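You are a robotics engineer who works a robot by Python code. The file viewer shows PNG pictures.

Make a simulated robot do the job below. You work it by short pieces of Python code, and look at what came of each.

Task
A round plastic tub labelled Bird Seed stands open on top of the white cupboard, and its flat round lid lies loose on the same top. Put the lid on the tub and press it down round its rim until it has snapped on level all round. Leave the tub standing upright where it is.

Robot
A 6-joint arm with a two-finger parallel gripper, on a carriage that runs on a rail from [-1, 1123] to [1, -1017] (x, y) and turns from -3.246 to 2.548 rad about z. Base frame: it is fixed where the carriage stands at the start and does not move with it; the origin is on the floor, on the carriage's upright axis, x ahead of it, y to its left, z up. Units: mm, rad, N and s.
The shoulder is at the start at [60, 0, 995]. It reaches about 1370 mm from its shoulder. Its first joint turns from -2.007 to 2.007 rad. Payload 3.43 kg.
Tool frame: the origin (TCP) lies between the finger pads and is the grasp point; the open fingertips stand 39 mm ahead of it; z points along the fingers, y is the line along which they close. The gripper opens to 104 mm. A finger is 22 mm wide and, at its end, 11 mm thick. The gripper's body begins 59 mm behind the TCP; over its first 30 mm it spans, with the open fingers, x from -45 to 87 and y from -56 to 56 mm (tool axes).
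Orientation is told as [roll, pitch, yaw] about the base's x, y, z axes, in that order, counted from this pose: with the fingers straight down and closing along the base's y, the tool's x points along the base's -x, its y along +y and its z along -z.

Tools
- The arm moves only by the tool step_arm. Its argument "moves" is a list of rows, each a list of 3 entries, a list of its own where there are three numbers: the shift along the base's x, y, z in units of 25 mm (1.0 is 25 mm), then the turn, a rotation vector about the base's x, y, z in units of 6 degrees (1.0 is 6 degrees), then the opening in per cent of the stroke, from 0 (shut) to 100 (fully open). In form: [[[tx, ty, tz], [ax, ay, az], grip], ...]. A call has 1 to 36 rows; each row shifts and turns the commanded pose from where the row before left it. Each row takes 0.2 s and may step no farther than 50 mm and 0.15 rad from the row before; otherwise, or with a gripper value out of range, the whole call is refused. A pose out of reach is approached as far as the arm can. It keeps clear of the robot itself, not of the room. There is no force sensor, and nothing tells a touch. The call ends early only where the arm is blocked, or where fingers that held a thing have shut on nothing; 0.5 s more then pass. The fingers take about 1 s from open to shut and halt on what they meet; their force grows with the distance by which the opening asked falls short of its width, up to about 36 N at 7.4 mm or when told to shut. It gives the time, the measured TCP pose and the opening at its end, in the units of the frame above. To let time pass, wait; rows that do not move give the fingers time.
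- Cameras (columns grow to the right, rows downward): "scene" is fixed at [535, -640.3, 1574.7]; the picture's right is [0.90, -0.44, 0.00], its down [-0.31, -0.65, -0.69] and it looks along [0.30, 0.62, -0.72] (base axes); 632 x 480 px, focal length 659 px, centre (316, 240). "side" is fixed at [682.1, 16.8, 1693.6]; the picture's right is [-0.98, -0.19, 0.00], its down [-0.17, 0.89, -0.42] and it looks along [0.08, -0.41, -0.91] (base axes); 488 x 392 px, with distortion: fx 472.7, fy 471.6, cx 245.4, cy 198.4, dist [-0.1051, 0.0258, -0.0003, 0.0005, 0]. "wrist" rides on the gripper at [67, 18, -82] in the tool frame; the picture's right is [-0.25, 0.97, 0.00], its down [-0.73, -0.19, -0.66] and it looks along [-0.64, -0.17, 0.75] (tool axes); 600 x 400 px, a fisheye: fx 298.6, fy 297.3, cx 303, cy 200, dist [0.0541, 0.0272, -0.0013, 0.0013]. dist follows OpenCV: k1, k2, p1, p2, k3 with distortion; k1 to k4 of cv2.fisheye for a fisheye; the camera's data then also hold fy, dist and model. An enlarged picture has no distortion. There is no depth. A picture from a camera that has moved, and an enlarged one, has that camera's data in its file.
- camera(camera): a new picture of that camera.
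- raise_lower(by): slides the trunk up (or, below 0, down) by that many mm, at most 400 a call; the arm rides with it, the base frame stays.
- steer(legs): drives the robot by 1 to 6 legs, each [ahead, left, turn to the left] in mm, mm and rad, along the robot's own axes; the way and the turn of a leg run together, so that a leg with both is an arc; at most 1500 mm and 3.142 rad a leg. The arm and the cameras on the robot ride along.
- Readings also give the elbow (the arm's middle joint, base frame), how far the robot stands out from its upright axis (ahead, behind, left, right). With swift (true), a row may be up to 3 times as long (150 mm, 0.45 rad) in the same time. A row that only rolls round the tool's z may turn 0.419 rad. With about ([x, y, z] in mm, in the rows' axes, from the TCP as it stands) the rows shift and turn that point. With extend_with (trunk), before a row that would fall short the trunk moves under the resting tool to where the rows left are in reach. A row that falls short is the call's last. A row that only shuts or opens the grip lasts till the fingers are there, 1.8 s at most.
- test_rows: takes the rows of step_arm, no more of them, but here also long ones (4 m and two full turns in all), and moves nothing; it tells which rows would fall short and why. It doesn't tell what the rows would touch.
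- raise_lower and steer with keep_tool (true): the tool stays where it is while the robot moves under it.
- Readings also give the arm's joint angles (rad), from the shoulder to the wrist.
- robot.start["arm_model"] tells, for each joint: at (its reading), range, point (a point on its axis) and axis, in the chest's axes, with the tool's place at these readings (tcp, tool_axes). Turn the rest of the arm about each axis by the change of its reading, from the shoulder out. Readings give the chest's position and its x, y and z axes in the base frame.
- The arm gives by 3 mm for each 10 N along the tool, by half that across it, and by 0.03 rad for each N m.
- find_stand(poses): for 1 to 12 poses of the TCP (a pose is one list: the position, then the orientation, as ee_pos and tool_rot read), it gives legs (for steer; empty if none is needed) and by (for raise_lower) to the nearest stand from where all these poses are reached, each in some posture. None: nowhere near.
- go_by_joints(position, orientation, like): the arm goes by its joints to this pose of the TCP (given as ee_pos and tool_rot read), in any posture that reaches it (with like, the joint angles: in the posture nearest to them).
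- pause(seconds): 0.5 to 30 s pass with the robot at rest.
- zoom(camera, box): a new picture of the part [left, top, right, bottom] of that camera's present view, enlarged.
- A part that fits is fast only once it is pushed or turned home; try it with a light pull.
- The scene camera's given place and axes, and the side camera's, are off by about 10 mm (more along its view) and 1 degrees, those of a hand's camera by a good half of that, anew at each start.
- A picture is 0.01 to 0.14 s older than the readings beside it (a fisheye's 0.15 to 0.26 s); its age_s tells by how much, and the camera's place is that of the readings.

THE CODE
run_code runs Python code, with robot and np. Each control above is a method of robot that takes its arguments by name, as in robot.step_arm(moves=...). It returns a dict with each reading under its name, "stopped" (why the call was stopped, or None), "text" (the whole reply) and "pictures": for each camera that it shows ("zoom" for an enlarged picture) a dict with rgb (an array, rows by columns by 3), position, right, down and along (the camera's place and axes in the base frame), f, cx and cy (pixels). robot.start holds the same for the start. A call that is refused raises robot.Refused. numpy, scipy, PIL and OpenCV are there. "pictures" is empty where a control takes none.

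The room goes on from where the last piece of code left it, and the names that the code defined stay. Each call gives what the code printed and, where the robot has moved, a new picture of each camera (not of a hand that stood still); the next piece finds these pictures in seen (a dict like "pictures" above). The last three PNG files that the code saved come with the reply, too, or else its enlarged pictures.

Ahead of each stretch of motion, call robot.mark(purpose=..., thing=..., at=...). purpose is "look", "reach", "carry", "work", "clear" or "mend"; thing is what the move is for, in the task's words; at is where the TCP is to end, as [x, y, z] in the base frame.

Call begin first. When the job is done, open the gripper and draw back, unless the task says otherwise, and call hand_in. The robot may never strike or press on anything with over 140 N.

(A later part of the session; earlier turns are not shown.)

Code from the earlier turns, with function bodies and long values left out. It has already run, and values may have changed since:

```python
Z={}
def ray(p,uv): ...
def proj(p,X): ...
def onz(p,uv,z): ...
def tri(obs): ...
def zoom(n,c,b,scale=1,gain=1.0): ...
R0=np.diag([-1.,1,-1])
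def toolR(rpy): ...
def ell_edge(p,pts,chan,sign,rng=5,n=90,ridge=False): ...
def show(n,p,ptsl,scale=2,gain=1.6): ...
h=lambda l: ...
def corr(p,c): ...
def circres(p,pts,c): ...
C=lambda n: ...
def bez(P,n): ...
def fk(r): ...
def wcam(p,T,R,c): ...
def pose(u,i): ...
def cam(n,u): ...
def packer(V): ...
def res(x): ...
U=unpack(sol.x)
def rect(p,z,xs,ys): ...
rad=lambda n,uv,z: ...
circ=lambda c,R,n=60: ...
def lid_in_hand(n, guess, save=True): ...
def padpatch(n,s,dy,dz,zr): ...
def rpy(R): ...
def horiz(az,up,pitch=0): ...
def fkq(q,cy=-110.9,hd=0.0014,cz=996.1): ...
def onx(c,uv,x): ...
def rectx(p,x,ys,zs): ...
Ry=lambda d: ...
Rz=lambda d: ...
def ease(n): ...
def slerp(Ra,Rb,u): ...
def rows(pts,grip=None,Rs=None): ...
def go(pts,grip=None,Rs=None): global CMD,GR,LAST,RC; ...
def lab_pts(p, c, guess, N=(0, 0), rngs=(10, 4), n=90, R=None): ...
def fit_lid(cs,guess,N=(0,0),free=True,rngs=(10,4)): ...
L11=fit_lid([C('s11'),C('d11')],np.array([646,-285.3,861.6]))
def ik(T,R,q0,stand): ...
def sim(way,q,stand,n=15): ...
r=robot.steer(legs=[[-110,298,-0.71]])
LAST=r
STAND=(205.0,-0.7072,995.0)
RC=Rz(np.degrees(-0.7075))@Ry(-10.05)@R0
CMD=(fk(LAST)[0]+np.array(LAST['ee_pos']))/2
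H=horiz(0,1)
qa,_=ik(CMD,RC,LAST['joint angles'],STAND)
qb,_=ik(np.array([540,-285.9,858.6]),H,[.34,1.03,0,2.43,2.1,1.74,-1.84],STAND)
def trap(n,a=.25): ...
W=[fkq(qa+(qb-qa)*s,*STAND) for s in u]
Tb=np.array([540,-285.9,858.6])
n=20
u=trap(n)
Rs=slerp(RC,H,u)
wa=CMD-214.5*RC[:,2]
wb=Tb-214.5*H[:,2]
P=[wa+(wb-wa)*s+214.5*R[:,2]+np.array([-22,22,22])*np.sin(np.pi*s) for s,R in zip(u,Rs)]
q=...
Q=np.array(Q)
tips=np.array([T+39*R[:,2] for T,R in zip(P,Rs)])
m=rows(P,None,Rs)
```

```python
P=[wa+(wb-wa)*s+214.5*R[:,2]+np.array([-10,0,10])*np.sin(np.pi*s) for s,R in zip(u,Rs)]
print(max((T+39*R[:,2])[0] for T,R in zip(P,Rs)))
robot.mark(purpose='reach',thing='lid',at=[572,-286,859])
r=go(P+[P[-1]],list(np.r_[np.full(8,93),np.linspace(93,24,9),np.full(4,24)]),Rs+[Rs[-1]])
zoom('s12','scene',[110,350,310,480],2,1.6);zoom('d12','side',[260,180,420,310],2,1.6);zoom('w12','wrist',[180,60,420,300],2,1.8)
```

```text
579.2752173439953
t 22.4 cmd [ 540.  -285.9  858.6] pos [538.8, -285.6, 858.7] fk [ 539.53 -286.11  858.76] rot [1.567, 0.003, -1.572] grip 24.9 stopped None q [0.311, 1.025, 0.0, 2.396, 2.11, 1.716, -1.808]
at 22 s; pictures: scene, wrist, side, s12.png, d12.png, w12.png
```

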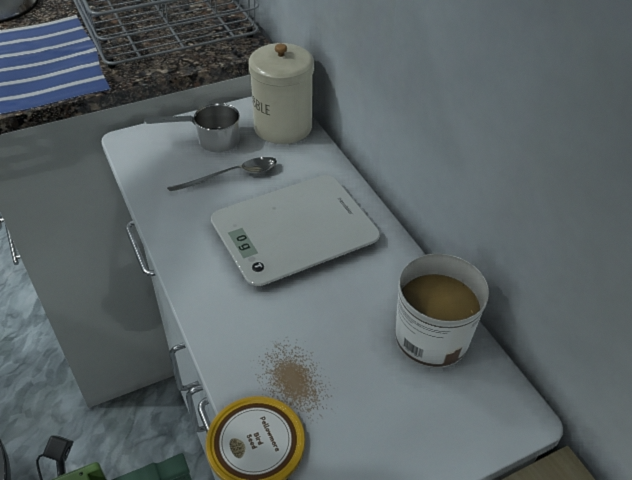

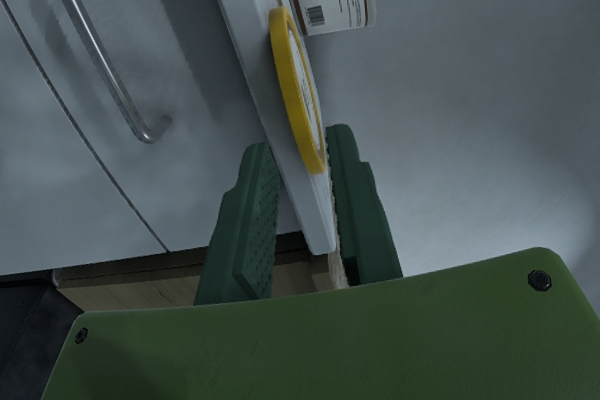

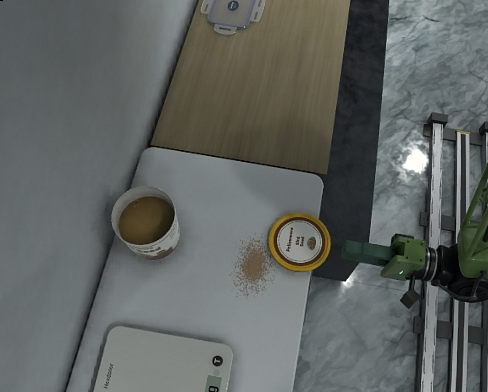

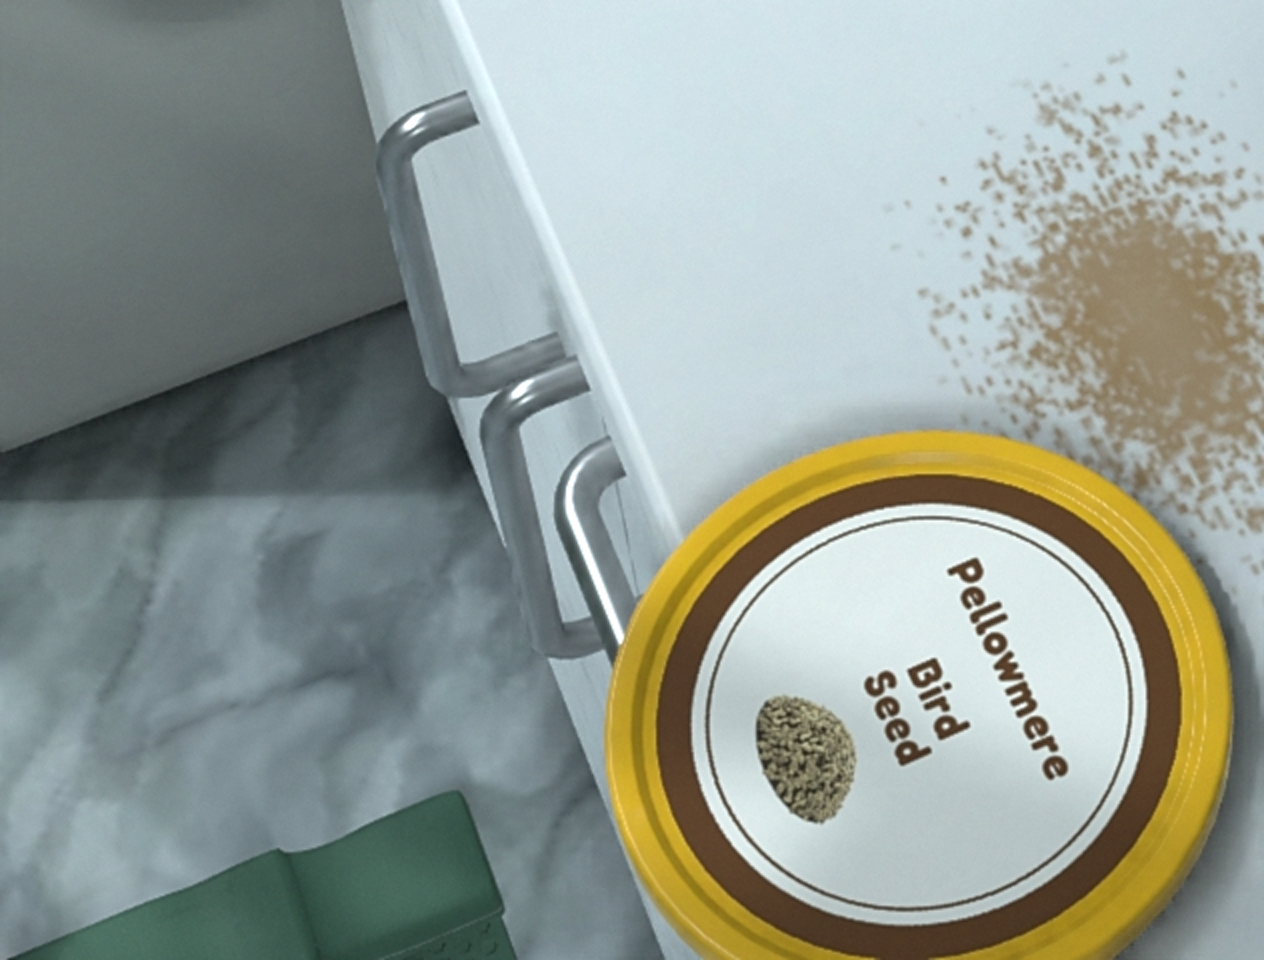

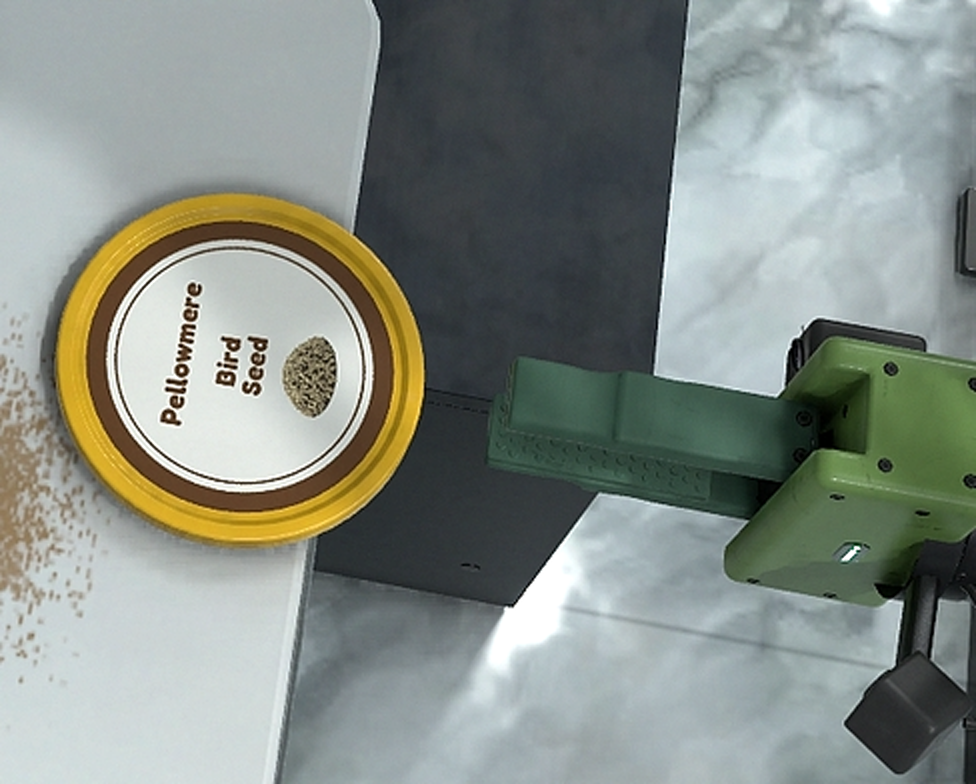

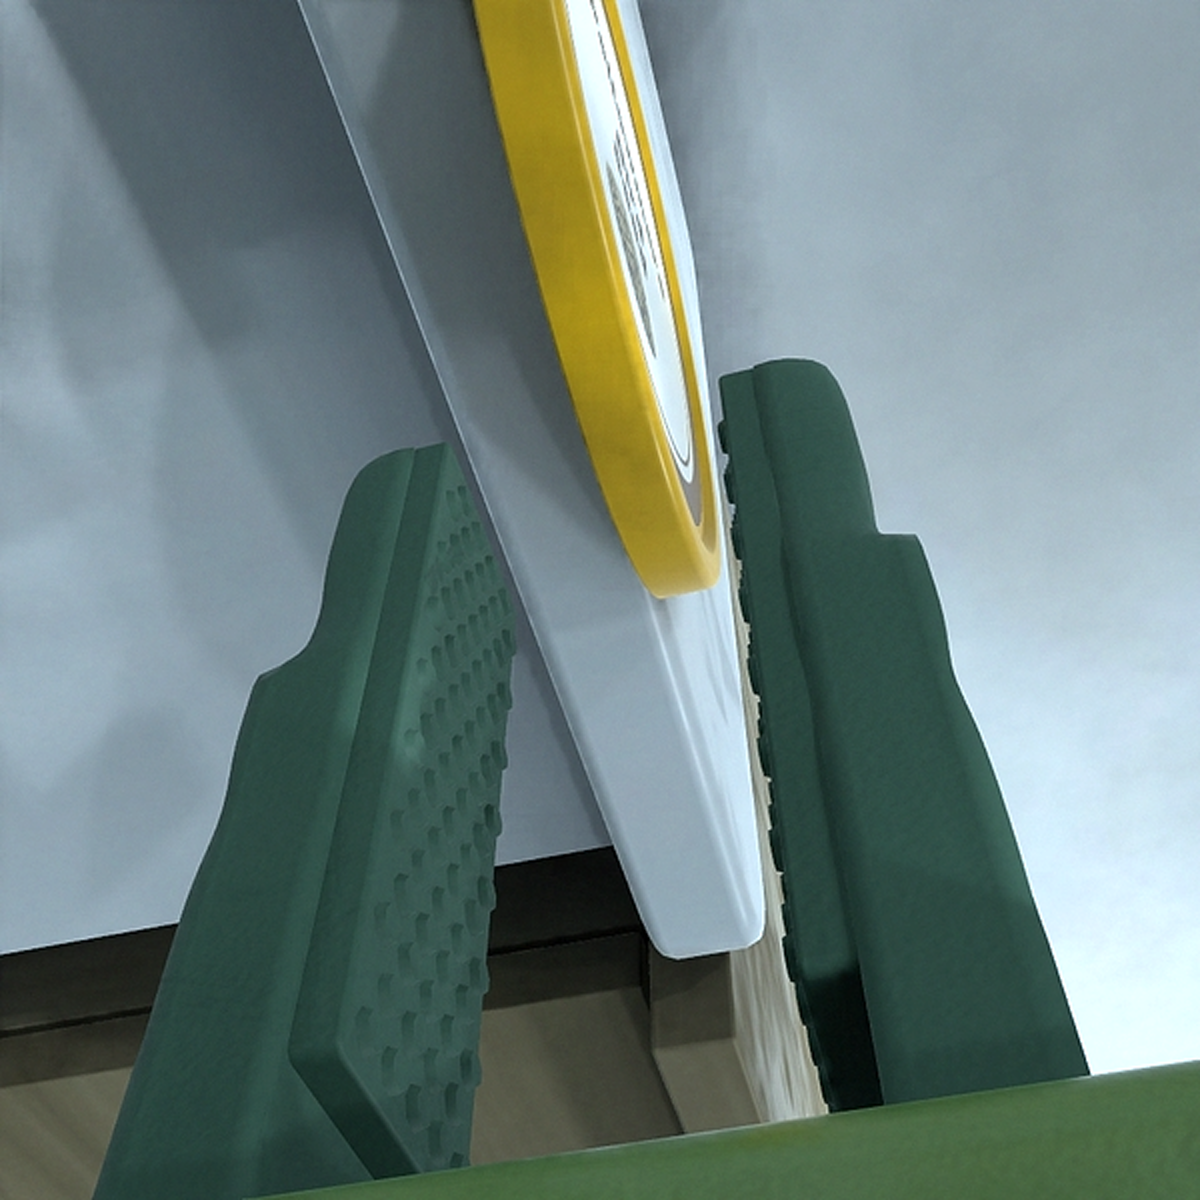

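```python
def hc(n,R=None): return wcam(Z[n],np.zeros(3),H if R is None else R,U['w'])
def ony(c,uv,y):
    d=ray(c,uv);return c['position']+d*((y-c['position'][1])/d[:,1:2])
c=hc('w12');print(c['position'])
print('tips',ony(c,h([(445,443),(719,376)]),10.65),ony(c,h([(517,645)]),-10.65),'pad back',ony(c,h([(338,1048)]),10.65),'step',ony(c,h([(877,533),(917,536)]),10.65))
print('side: lower tip',onz(C('d12'),h([(487,461),(494,397)]),858.7-13),'upper',onz(C('d12'),h([(508,430),(515,360)]),858.7+16))
pb=h([(473,2),(490,100),(520,215),(545,320),(585,445),(620,535),(648,590)])
pt=h([(616,2),(640,120),(668,250),(700,400),(716,500)])
def f(x):
    return np.r_[np.linalg.norm(onz(c,pb,x[2])[:,:2]-x[:2],axis=1)-57.5]
for zb in (-5,-4.5,-4,-3.5): print(zb,f([107,0,zb]))
for zt_ in (3,3.5,4,4.5): print(zt_,np.linalg.norm(onz(c,pt,zt_)[:,:2]-[107,0],axis=1)-56.5)
Ta=np.array([539.5,-285.9,858.7]);ca=wcam(Z['w12'],Ta,toolR(LAST['tool_rot']),U['w'])
show('a',Z['w12'],[proj(ca,circ(L11[:3]+[0,0,-7],57.5,200)),proj(ca,circ(L11[:3]+[0,0,1],56.7,200))],2,1.8)
```

```text
[-89.5   69.21  17.84]
tips [[ 24.39  10.65 -13.65]
 [ 24.77  10.65  13.2 ]] [[ 18.98 -10.65 -12.77]] pad back [[-44.31  10.65 -13.47]] step [[-5.47 10.65 23.27]
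 [-6.92 10.65 26.  ]]
side: lower tip [[ 564.56 -274.87  845.7 ]
 [ 564.84 -296.34  845.7 ]] upper [[ 563.44 -276.09  874.7 ]
 [ 563.88 -298.98  874.7 ]]
-5 [-1.99  0.1  -1.79  0.35 -0.75 -1.24  0.12]
-4.5 [0.99 3.3  1.55 3.57 2.12 0.85 0.99]
-4 [4.03 6.51 4.89 6.81 5.04 3.11 2.15]
-3.5 [ 7.11  9.74  8.23 10.05  8.03  5.51  3.56]
3 [30.01 17.54 15.71 23.09 17.96]
3.5 [20.7   8.14  6.37 14.51 11.22]
4 [11.52 -1.22 -2.95  6.16  5.  ]
4.5 [  2.52 -10.54 -12.23  -1.84  -0.51]
at 22 s; pictures: a.png
```

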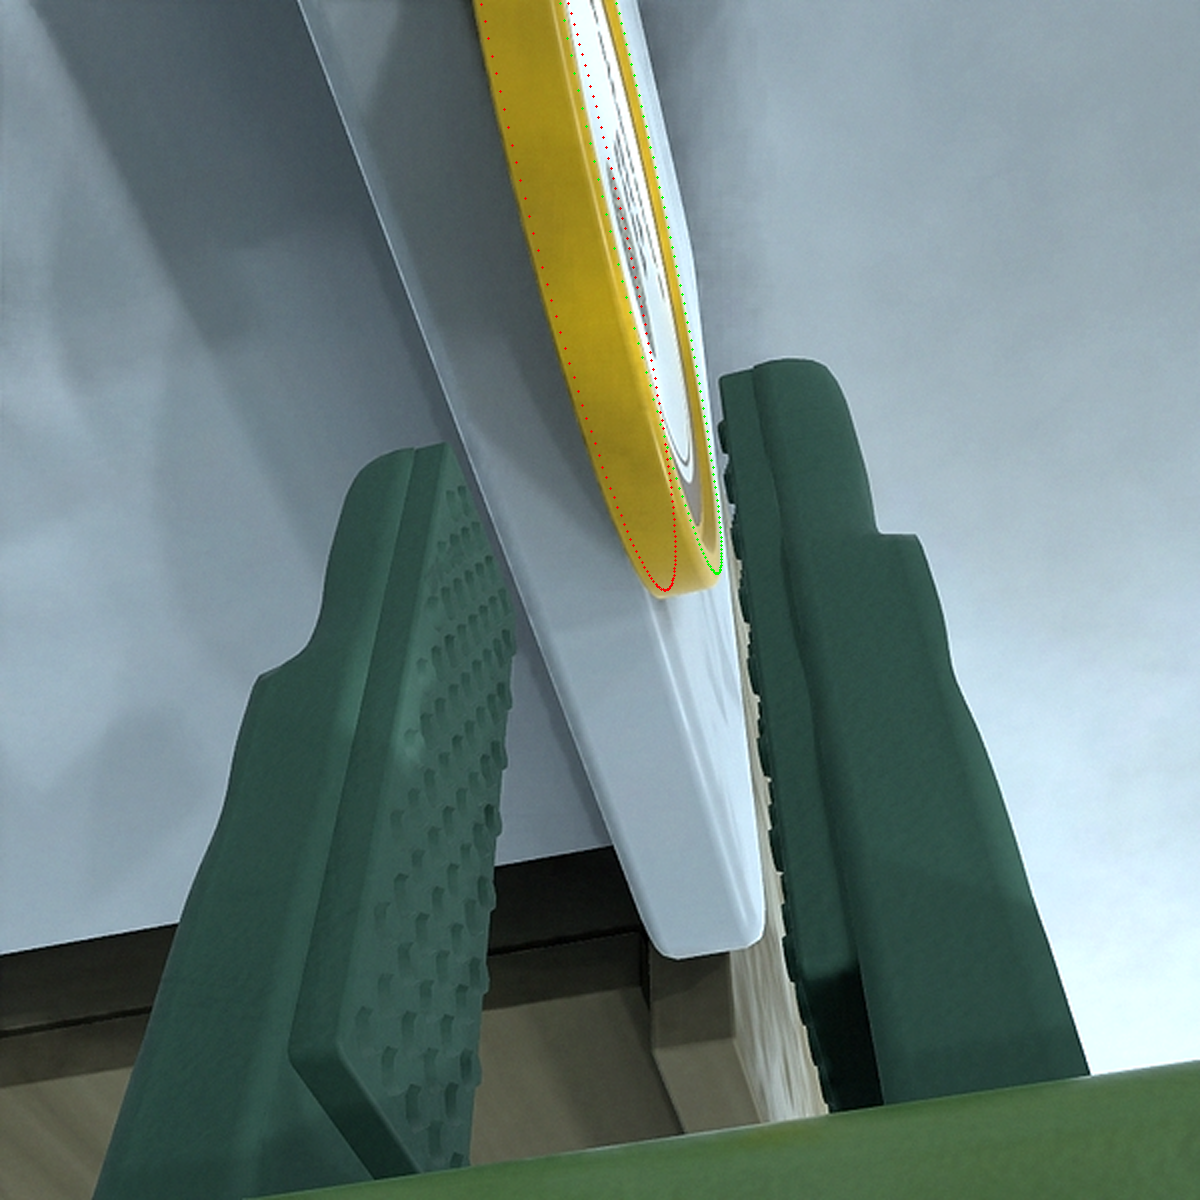

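```python
CMD=Ta.copy()
robot.mark(purpose='reach',thing='lid',at=[579.6,-285.9,858.5])
p=list(bez([CMD,[579.6,-285.9,858.5]],5))
r=go(p+[p[-1]]*3,[24]*5+[3,3,3])
zoom('s13','scene',[130,350,330,480],1,1.6);zoom('d13','side',[260,180,400,300],1,1.6);zoom('w13','wrist',[180,40,420,280],2,1.8)
L13=fit_lid([C('s13'),C('d13')],L11[:3])
```

```text
t 24.7 cmd [ 579.6 -285.9  858.5] pos [581.8, -285.3, 858.3] fk [ 581.86 -285.55  858.85] rot [1.57, 0.002, -1.573] grip 9.6 stopped None q [0.246, 1.018, 0.0, 2.347, 2.178, 1.698, -1.752]
lid [ 645.66 -286.04  862.38] tilt deg (down toward +x,+y) [0.85 0.01] n [70, 83] rms 0.051
at 25 s; pictures: scene, wrist, side, s13.png, d13.png, w13.png
```

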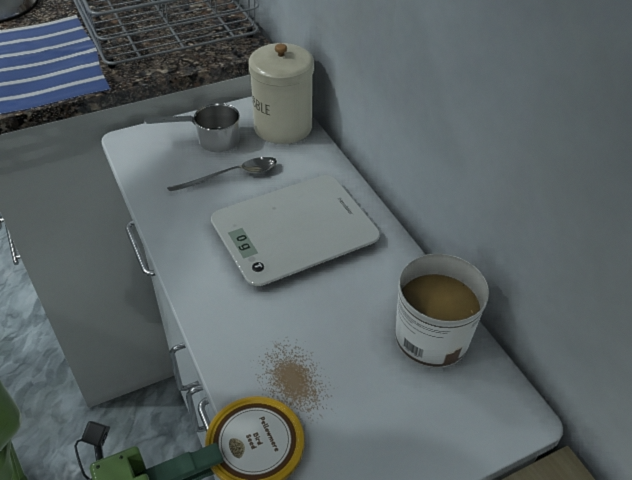

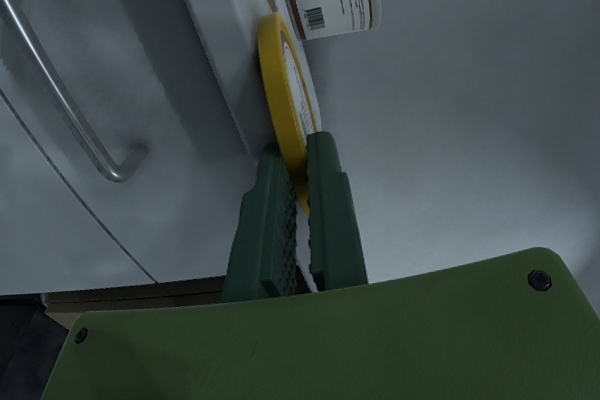

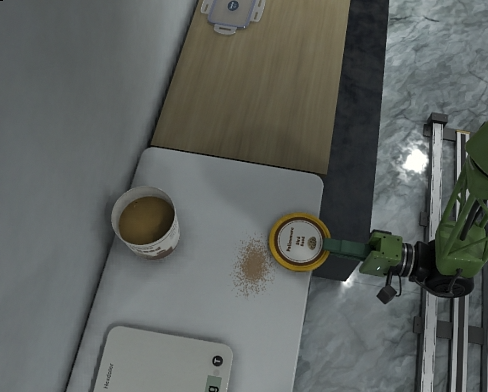

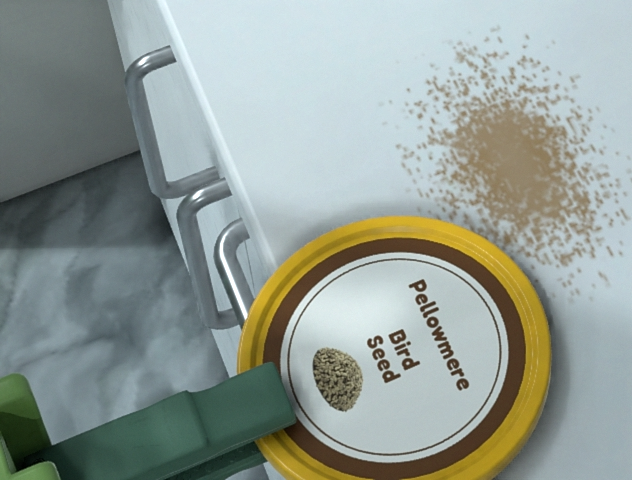

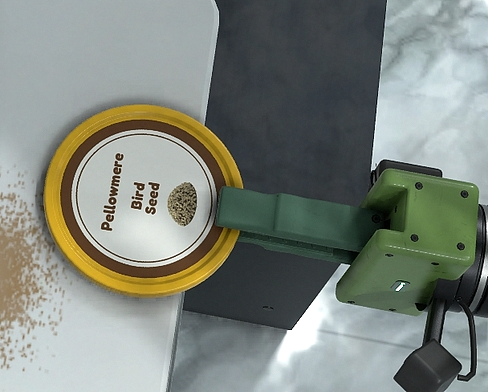

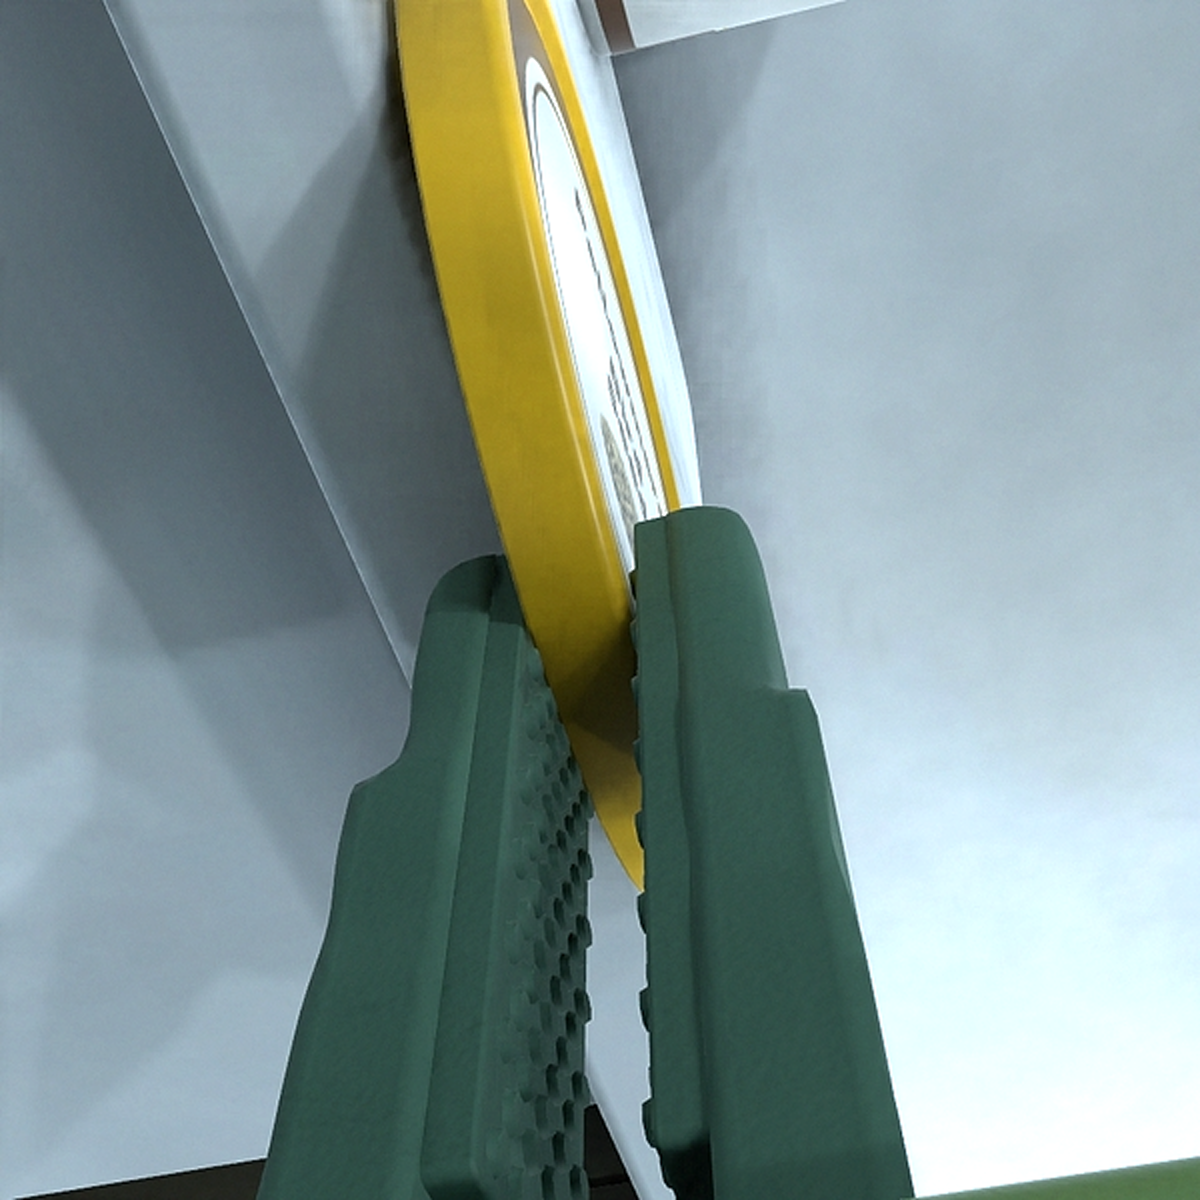

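```python
robot.mark(purpose='carry',thing='lid',at=[850,-245,980])
r=go(bez([CMD,[580,-285.9,875],[605,-282,890]],5))
zoom('s14','scene',[170,330,370,480],1,1.6);zoom('d14','side',[240,175,380,295],1,1.6);zoom('w14','wrist',[160,0,440,280],1,1.8)
L14=fit_lid([C('s14'),C('d14')],L13[:3]+fk(r)[0]-[581.86,-285.55,858.85],rngs=(14,8,4));print(L14[:3]-fk(r)[0])
```

```text
t 26.0 cmd [ 605. -282.  890.] pos [605.9, -280.9, 891.2] fk [ 607.34 -282.32  891.05] rot [1.57, 0.002, -1.573] grip 9.6 stopped None q [0.206, 0.96, 0.0, 2.335, 2.224, 1.663, -1.691]
lid [ 670.83 -282.1   893.24] tilt deg (down toward +x,+y) [0.92 0.04] n [81, 83] rms 0.105
[63.5   0.22  2.19]
at 26 s; pictures: scene, wrist, side, s14.png, d14.png, w14.png
```

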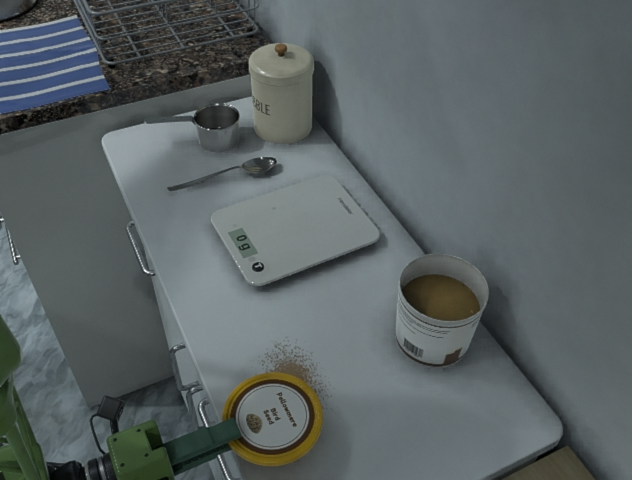

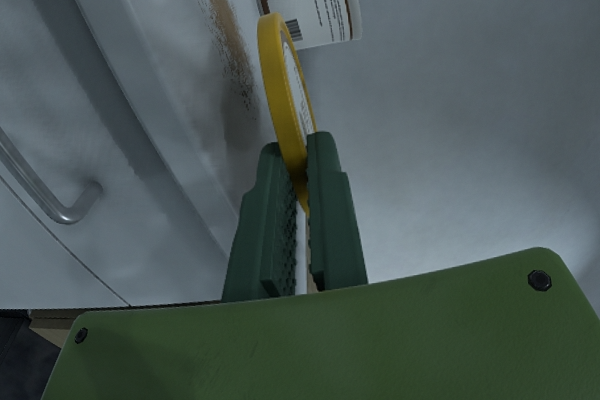

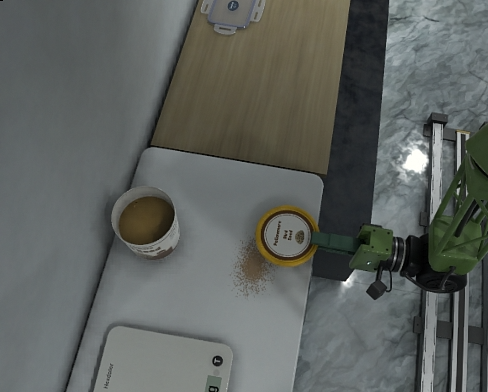

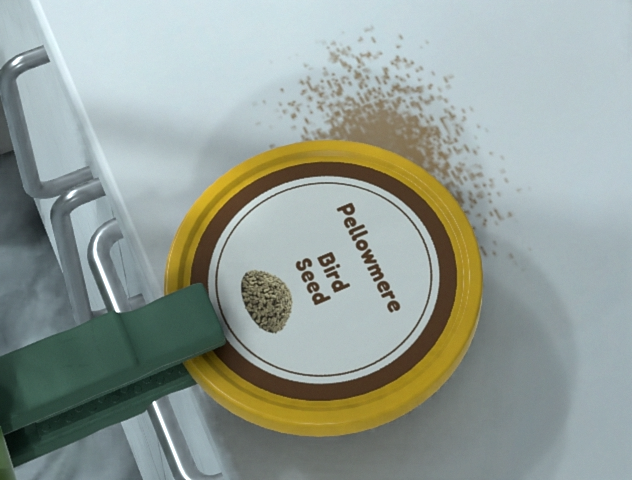

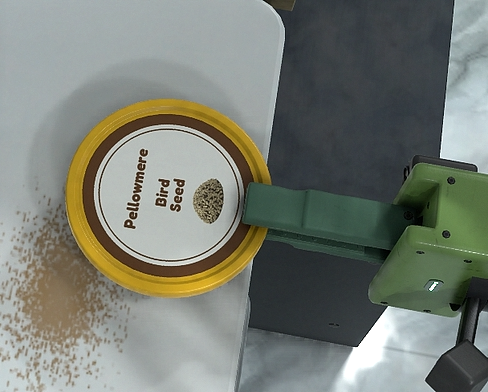

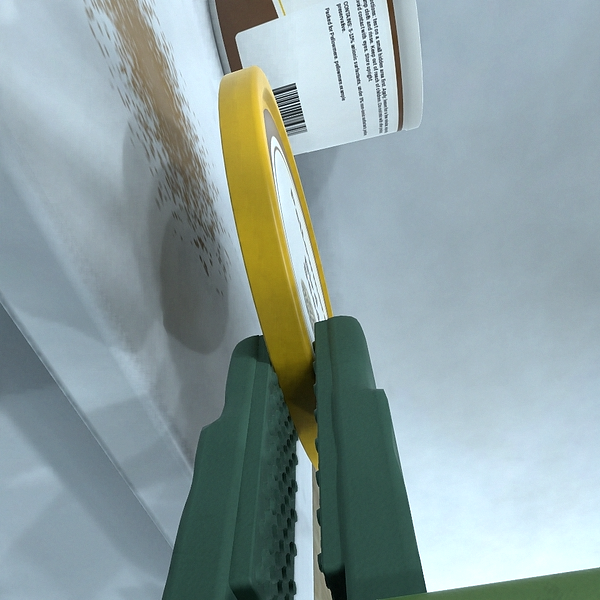

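```python
TUB=U['rim'][:3].copy()
off=H.T@np.array([63.7,-0.1,2.9])
H8=horiz(0,1,np.radians(8))
CMD=L14[:3]-H@off
tgt=np.array([TUB[0]+3,TUB[1],982.5])-H8@off
n=13;P=bez([CMD,[630,-278,1005],[770,-255,1020],tgt],n);Rs=slerp(H,H8,ease(n))
for T,R in zip(P,Rs): print(T,'far edge',T+R@(H.T@[121,0,-6]),'body',T+R@[0,-56,-68])
robot.mark(purpose='carry',thing='lid',at=list(map(float,tgt-[0,0,8])))
r=go(list(P)+[P[-1]],None,Rs+[Rs[-1]])
zoom('s15','scene',[360,225,510,360],2,1.6);zoom('d15','side',[95,170,215,270],2,1.6);zoom('w15','wrist',[160,0,400,250],2,1.8)
L15=fit_lid([C('s15'),C('d15')],CMD+H8@off,(np.tan(np.radians(8.9)),0),rngs=(14,8,4))
```

```text
[ 608.22 -281.81  895.35] far edge [ 729.21 -281.81  889.06] body [ 540.09 -281.81  839.51]
[ 612.18 -281.14  909.05] far edge [ 733.12 -281.14  901.97] body [ 543.68 -281.14  853.65]
[ 620.93 -279.66  928.89] far edge [ 741.8  -279.66  920.61] body [ 551.89 -279.66  874.19]
[ 636.69 -277.06  951.32] far edge [ 757.44 -277.06  941.51] body [ 566.96 -277.06  897.49]
[ 660.27 -273.24  972.13] far edge [ 780.86 -273.24  960.56] body [ 589.76 -273.24  919.32]
[ 690.11 -268.5   988.11] far edge [ 810.5  -268.5   974.65] body [ 618.78 -268.5   936.41]
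[ 723.29 -263.36  998.1 ] far edge [ 843.45 -263.36  982.71] body [ 651.14 -263.36  947.56]
[ 756.85 -258.31 1002.47] far edge [ 876.76 -258.31  985.19] body [ 683.91 -258.31  953.06]
[ 788.25 -253.76 1002.3 ] far edge [ 907.9  -253.76  983.28] body [ 714.6  -253.76  953.96]
[ 815.38 -250.01  999.03] far edge [ 934.77 -250.01  978.5 ] body [ 741.12 -250.01  951.63]
[ 836.45 -247.24  994.35] far edge [ 955.63 -247.24  972.63] body [ 761.73 -247.24  947.7 ]
[ 850.01 -245.56  990.21] far edge [ 969.05 -245.56  967.71] body [ 774.98 -245.56  944.04]
[ 854.81 -244.99  988.49] far edge [ 973.79 -244.99  965.71] body [ 779.68 -244.99  942.5 ]
t 29.1 cmd [ 854.81 -244.99  988.49] pos [854.6, -244.8, 987.6] fk [ 854.9  -244.67  986.97] rot [1.437, -0.004, -1.572] grip 9.6 stopped None q [-0.103, 0.812, 0.0, 2.002, 2.484, 1.171, -1.374]
lid [ 916.87 -244.15  981.29] tilt deg (down toward +x,+y) [8.51 0.27] n [80, 81] rms 0.088
at 29 s; pictures: scene, wrist, side, s15.png, d15.png, w15.png
```

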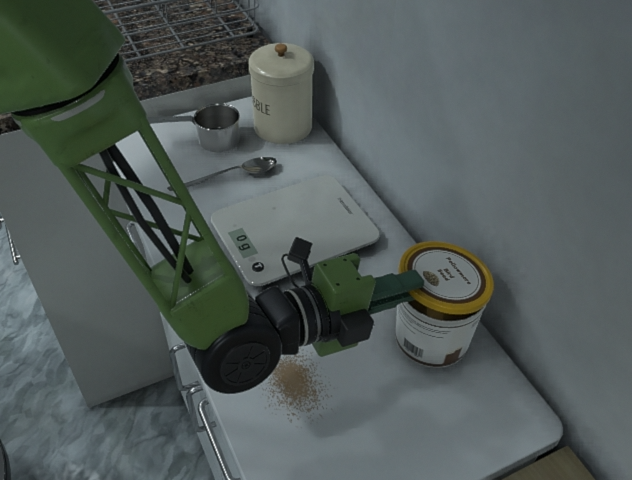

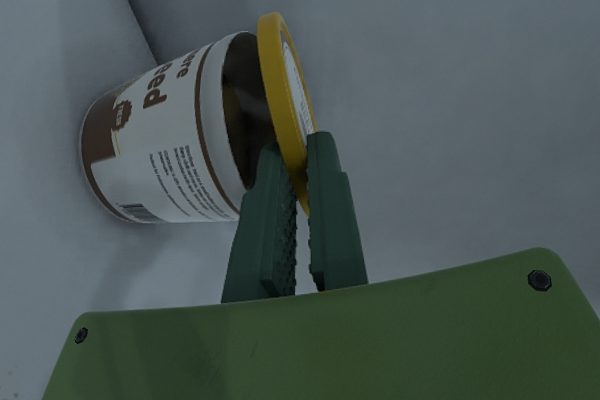

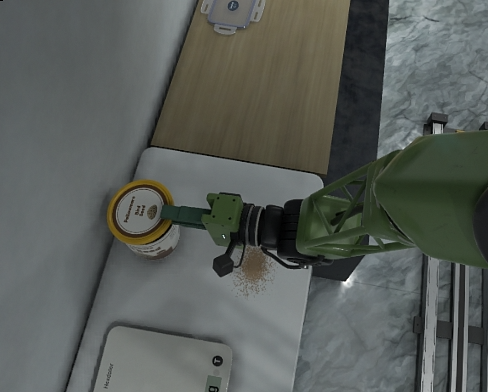

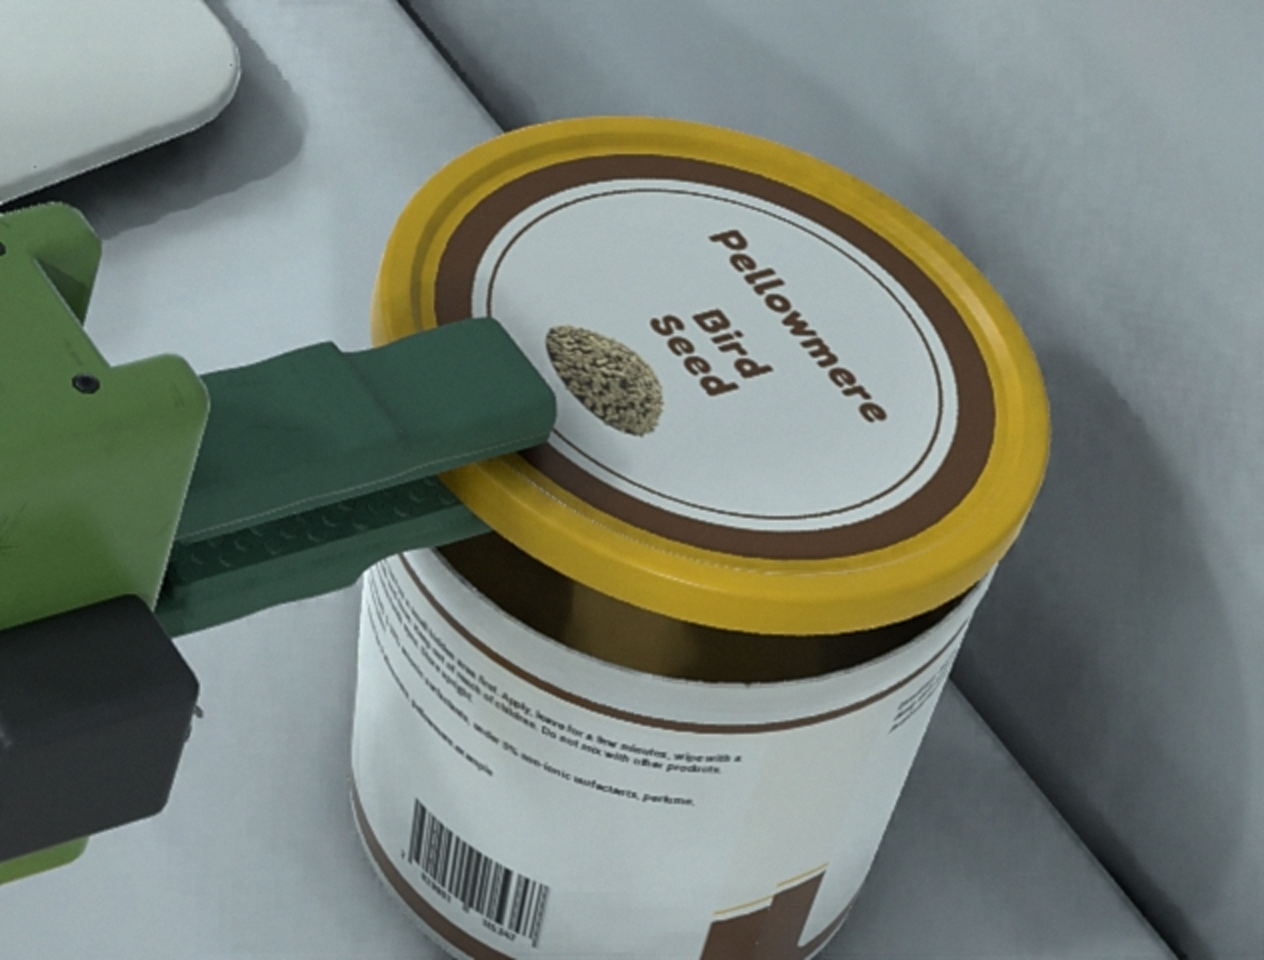

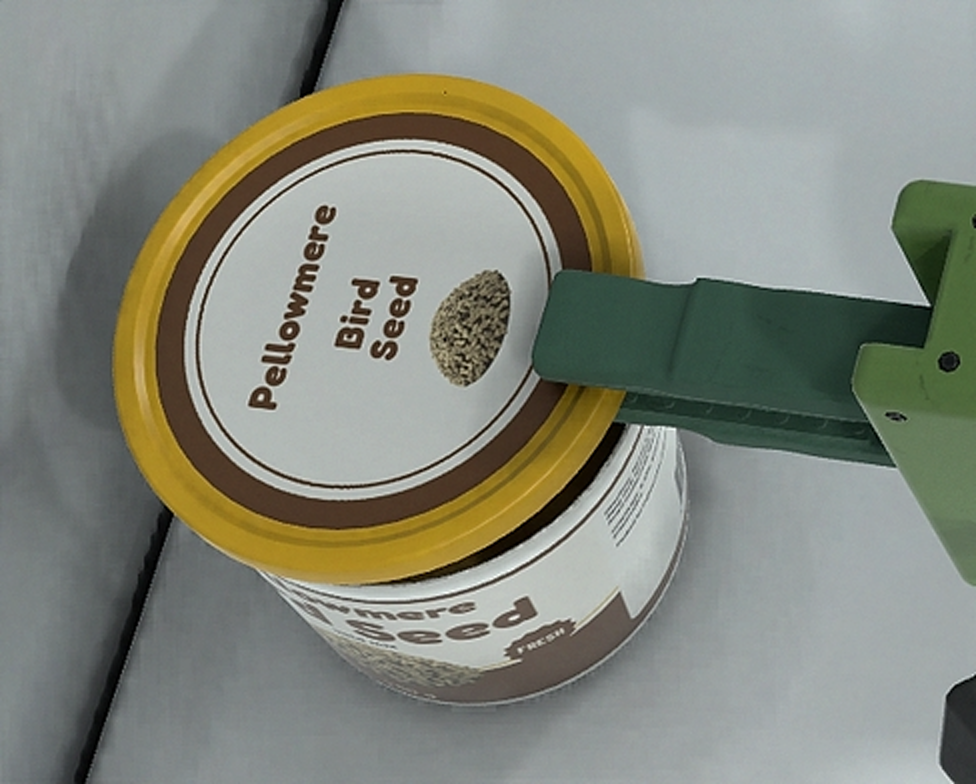

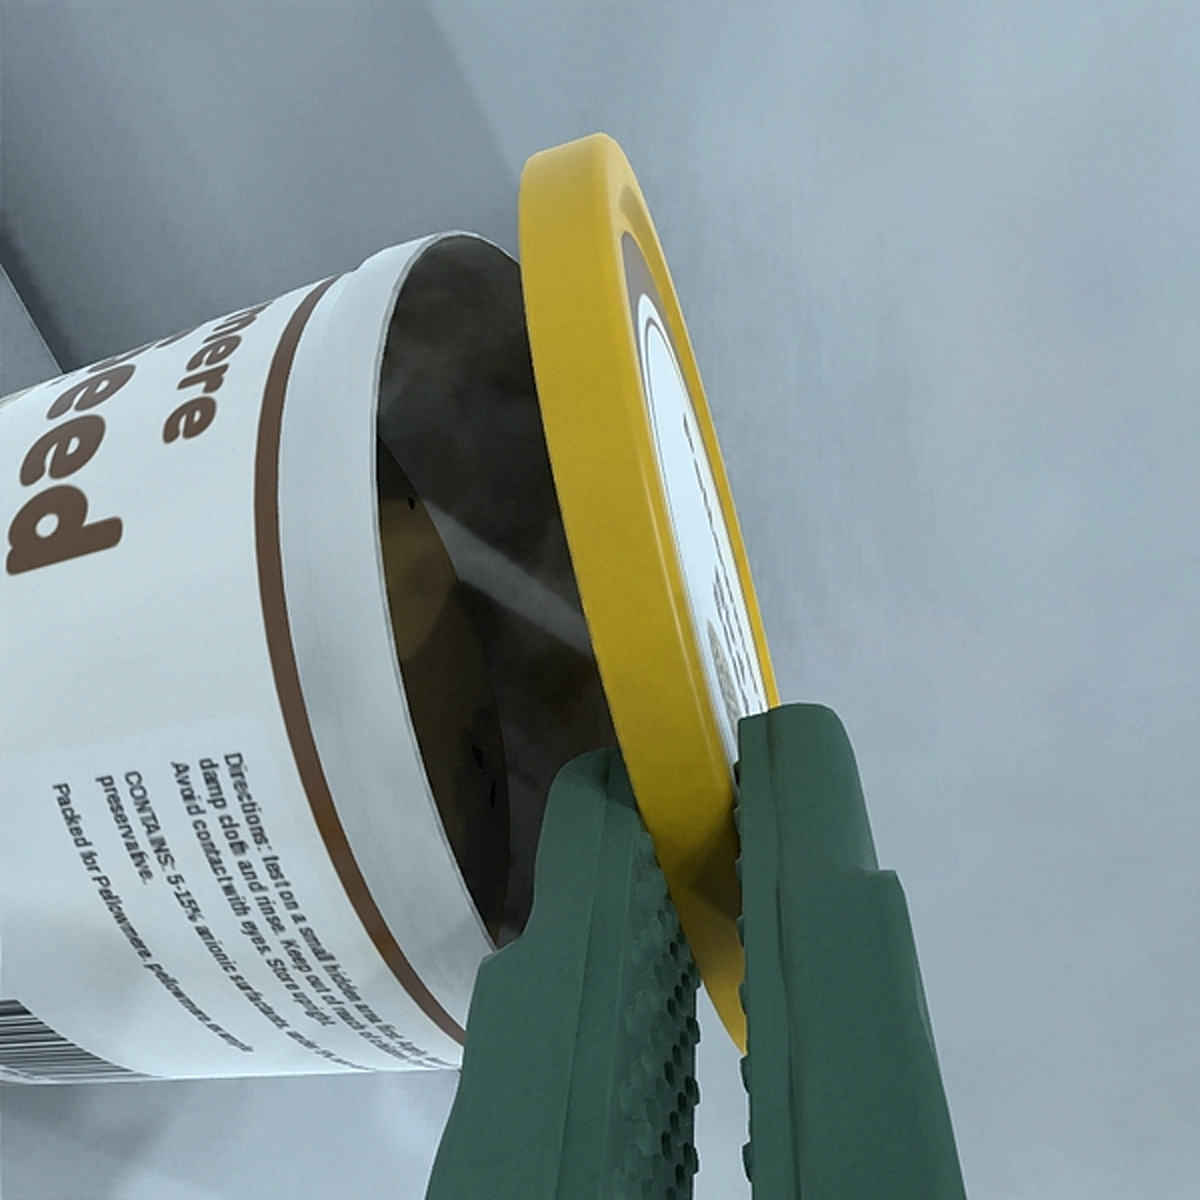

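```python
tgt=CMD+np.array([918,TUB[1],973.8])-L15[:3]
robot.mark(purpose='carry',thing='lid',at=list(map(float,tgt)))
P=list(bez([CMD,[tgt[0],tgt[1],CMD[2]-1],tgt],4))
r=go(P+[P[-1]])
def look(k,guess,N,sc=2):
    zoom('s%d'%k,'scene',[360,225,510,360],sc,1.6);zoom('d%d'%k,'side',[95,170,215,270],sc,1.6);zoom('w%d'%k,'wrist',[160,0,400,250],sc,1.8)
    return fit_lid([C('s%d'%k),C('d%d'%k)],np.array(guess,float),N,rngs=(14,8,4))
L16=look(16,[918,TUB[1],973.8],L15[3:])
```

```text
t 30.2 cmd [ 855.94 -245.93  981.  ] pos [854.9, -245.9, 981.1] fk [ 856.62 -245.72  980.48] rot [1.428, 0.001, -1.57] grip 9.6 stopped None q [-0.103, 0.82, 0.0, 1.997, 2.482, 1.166, -1.372]
lid [ 918.4  -245.23  974.69] tilt deg (down toward +x,+y) [9.   0.02] n [80, 81] rms 0.065
at 30 s; pictures: scene, wrist, side, s16.png, d16.png, w16.png
```

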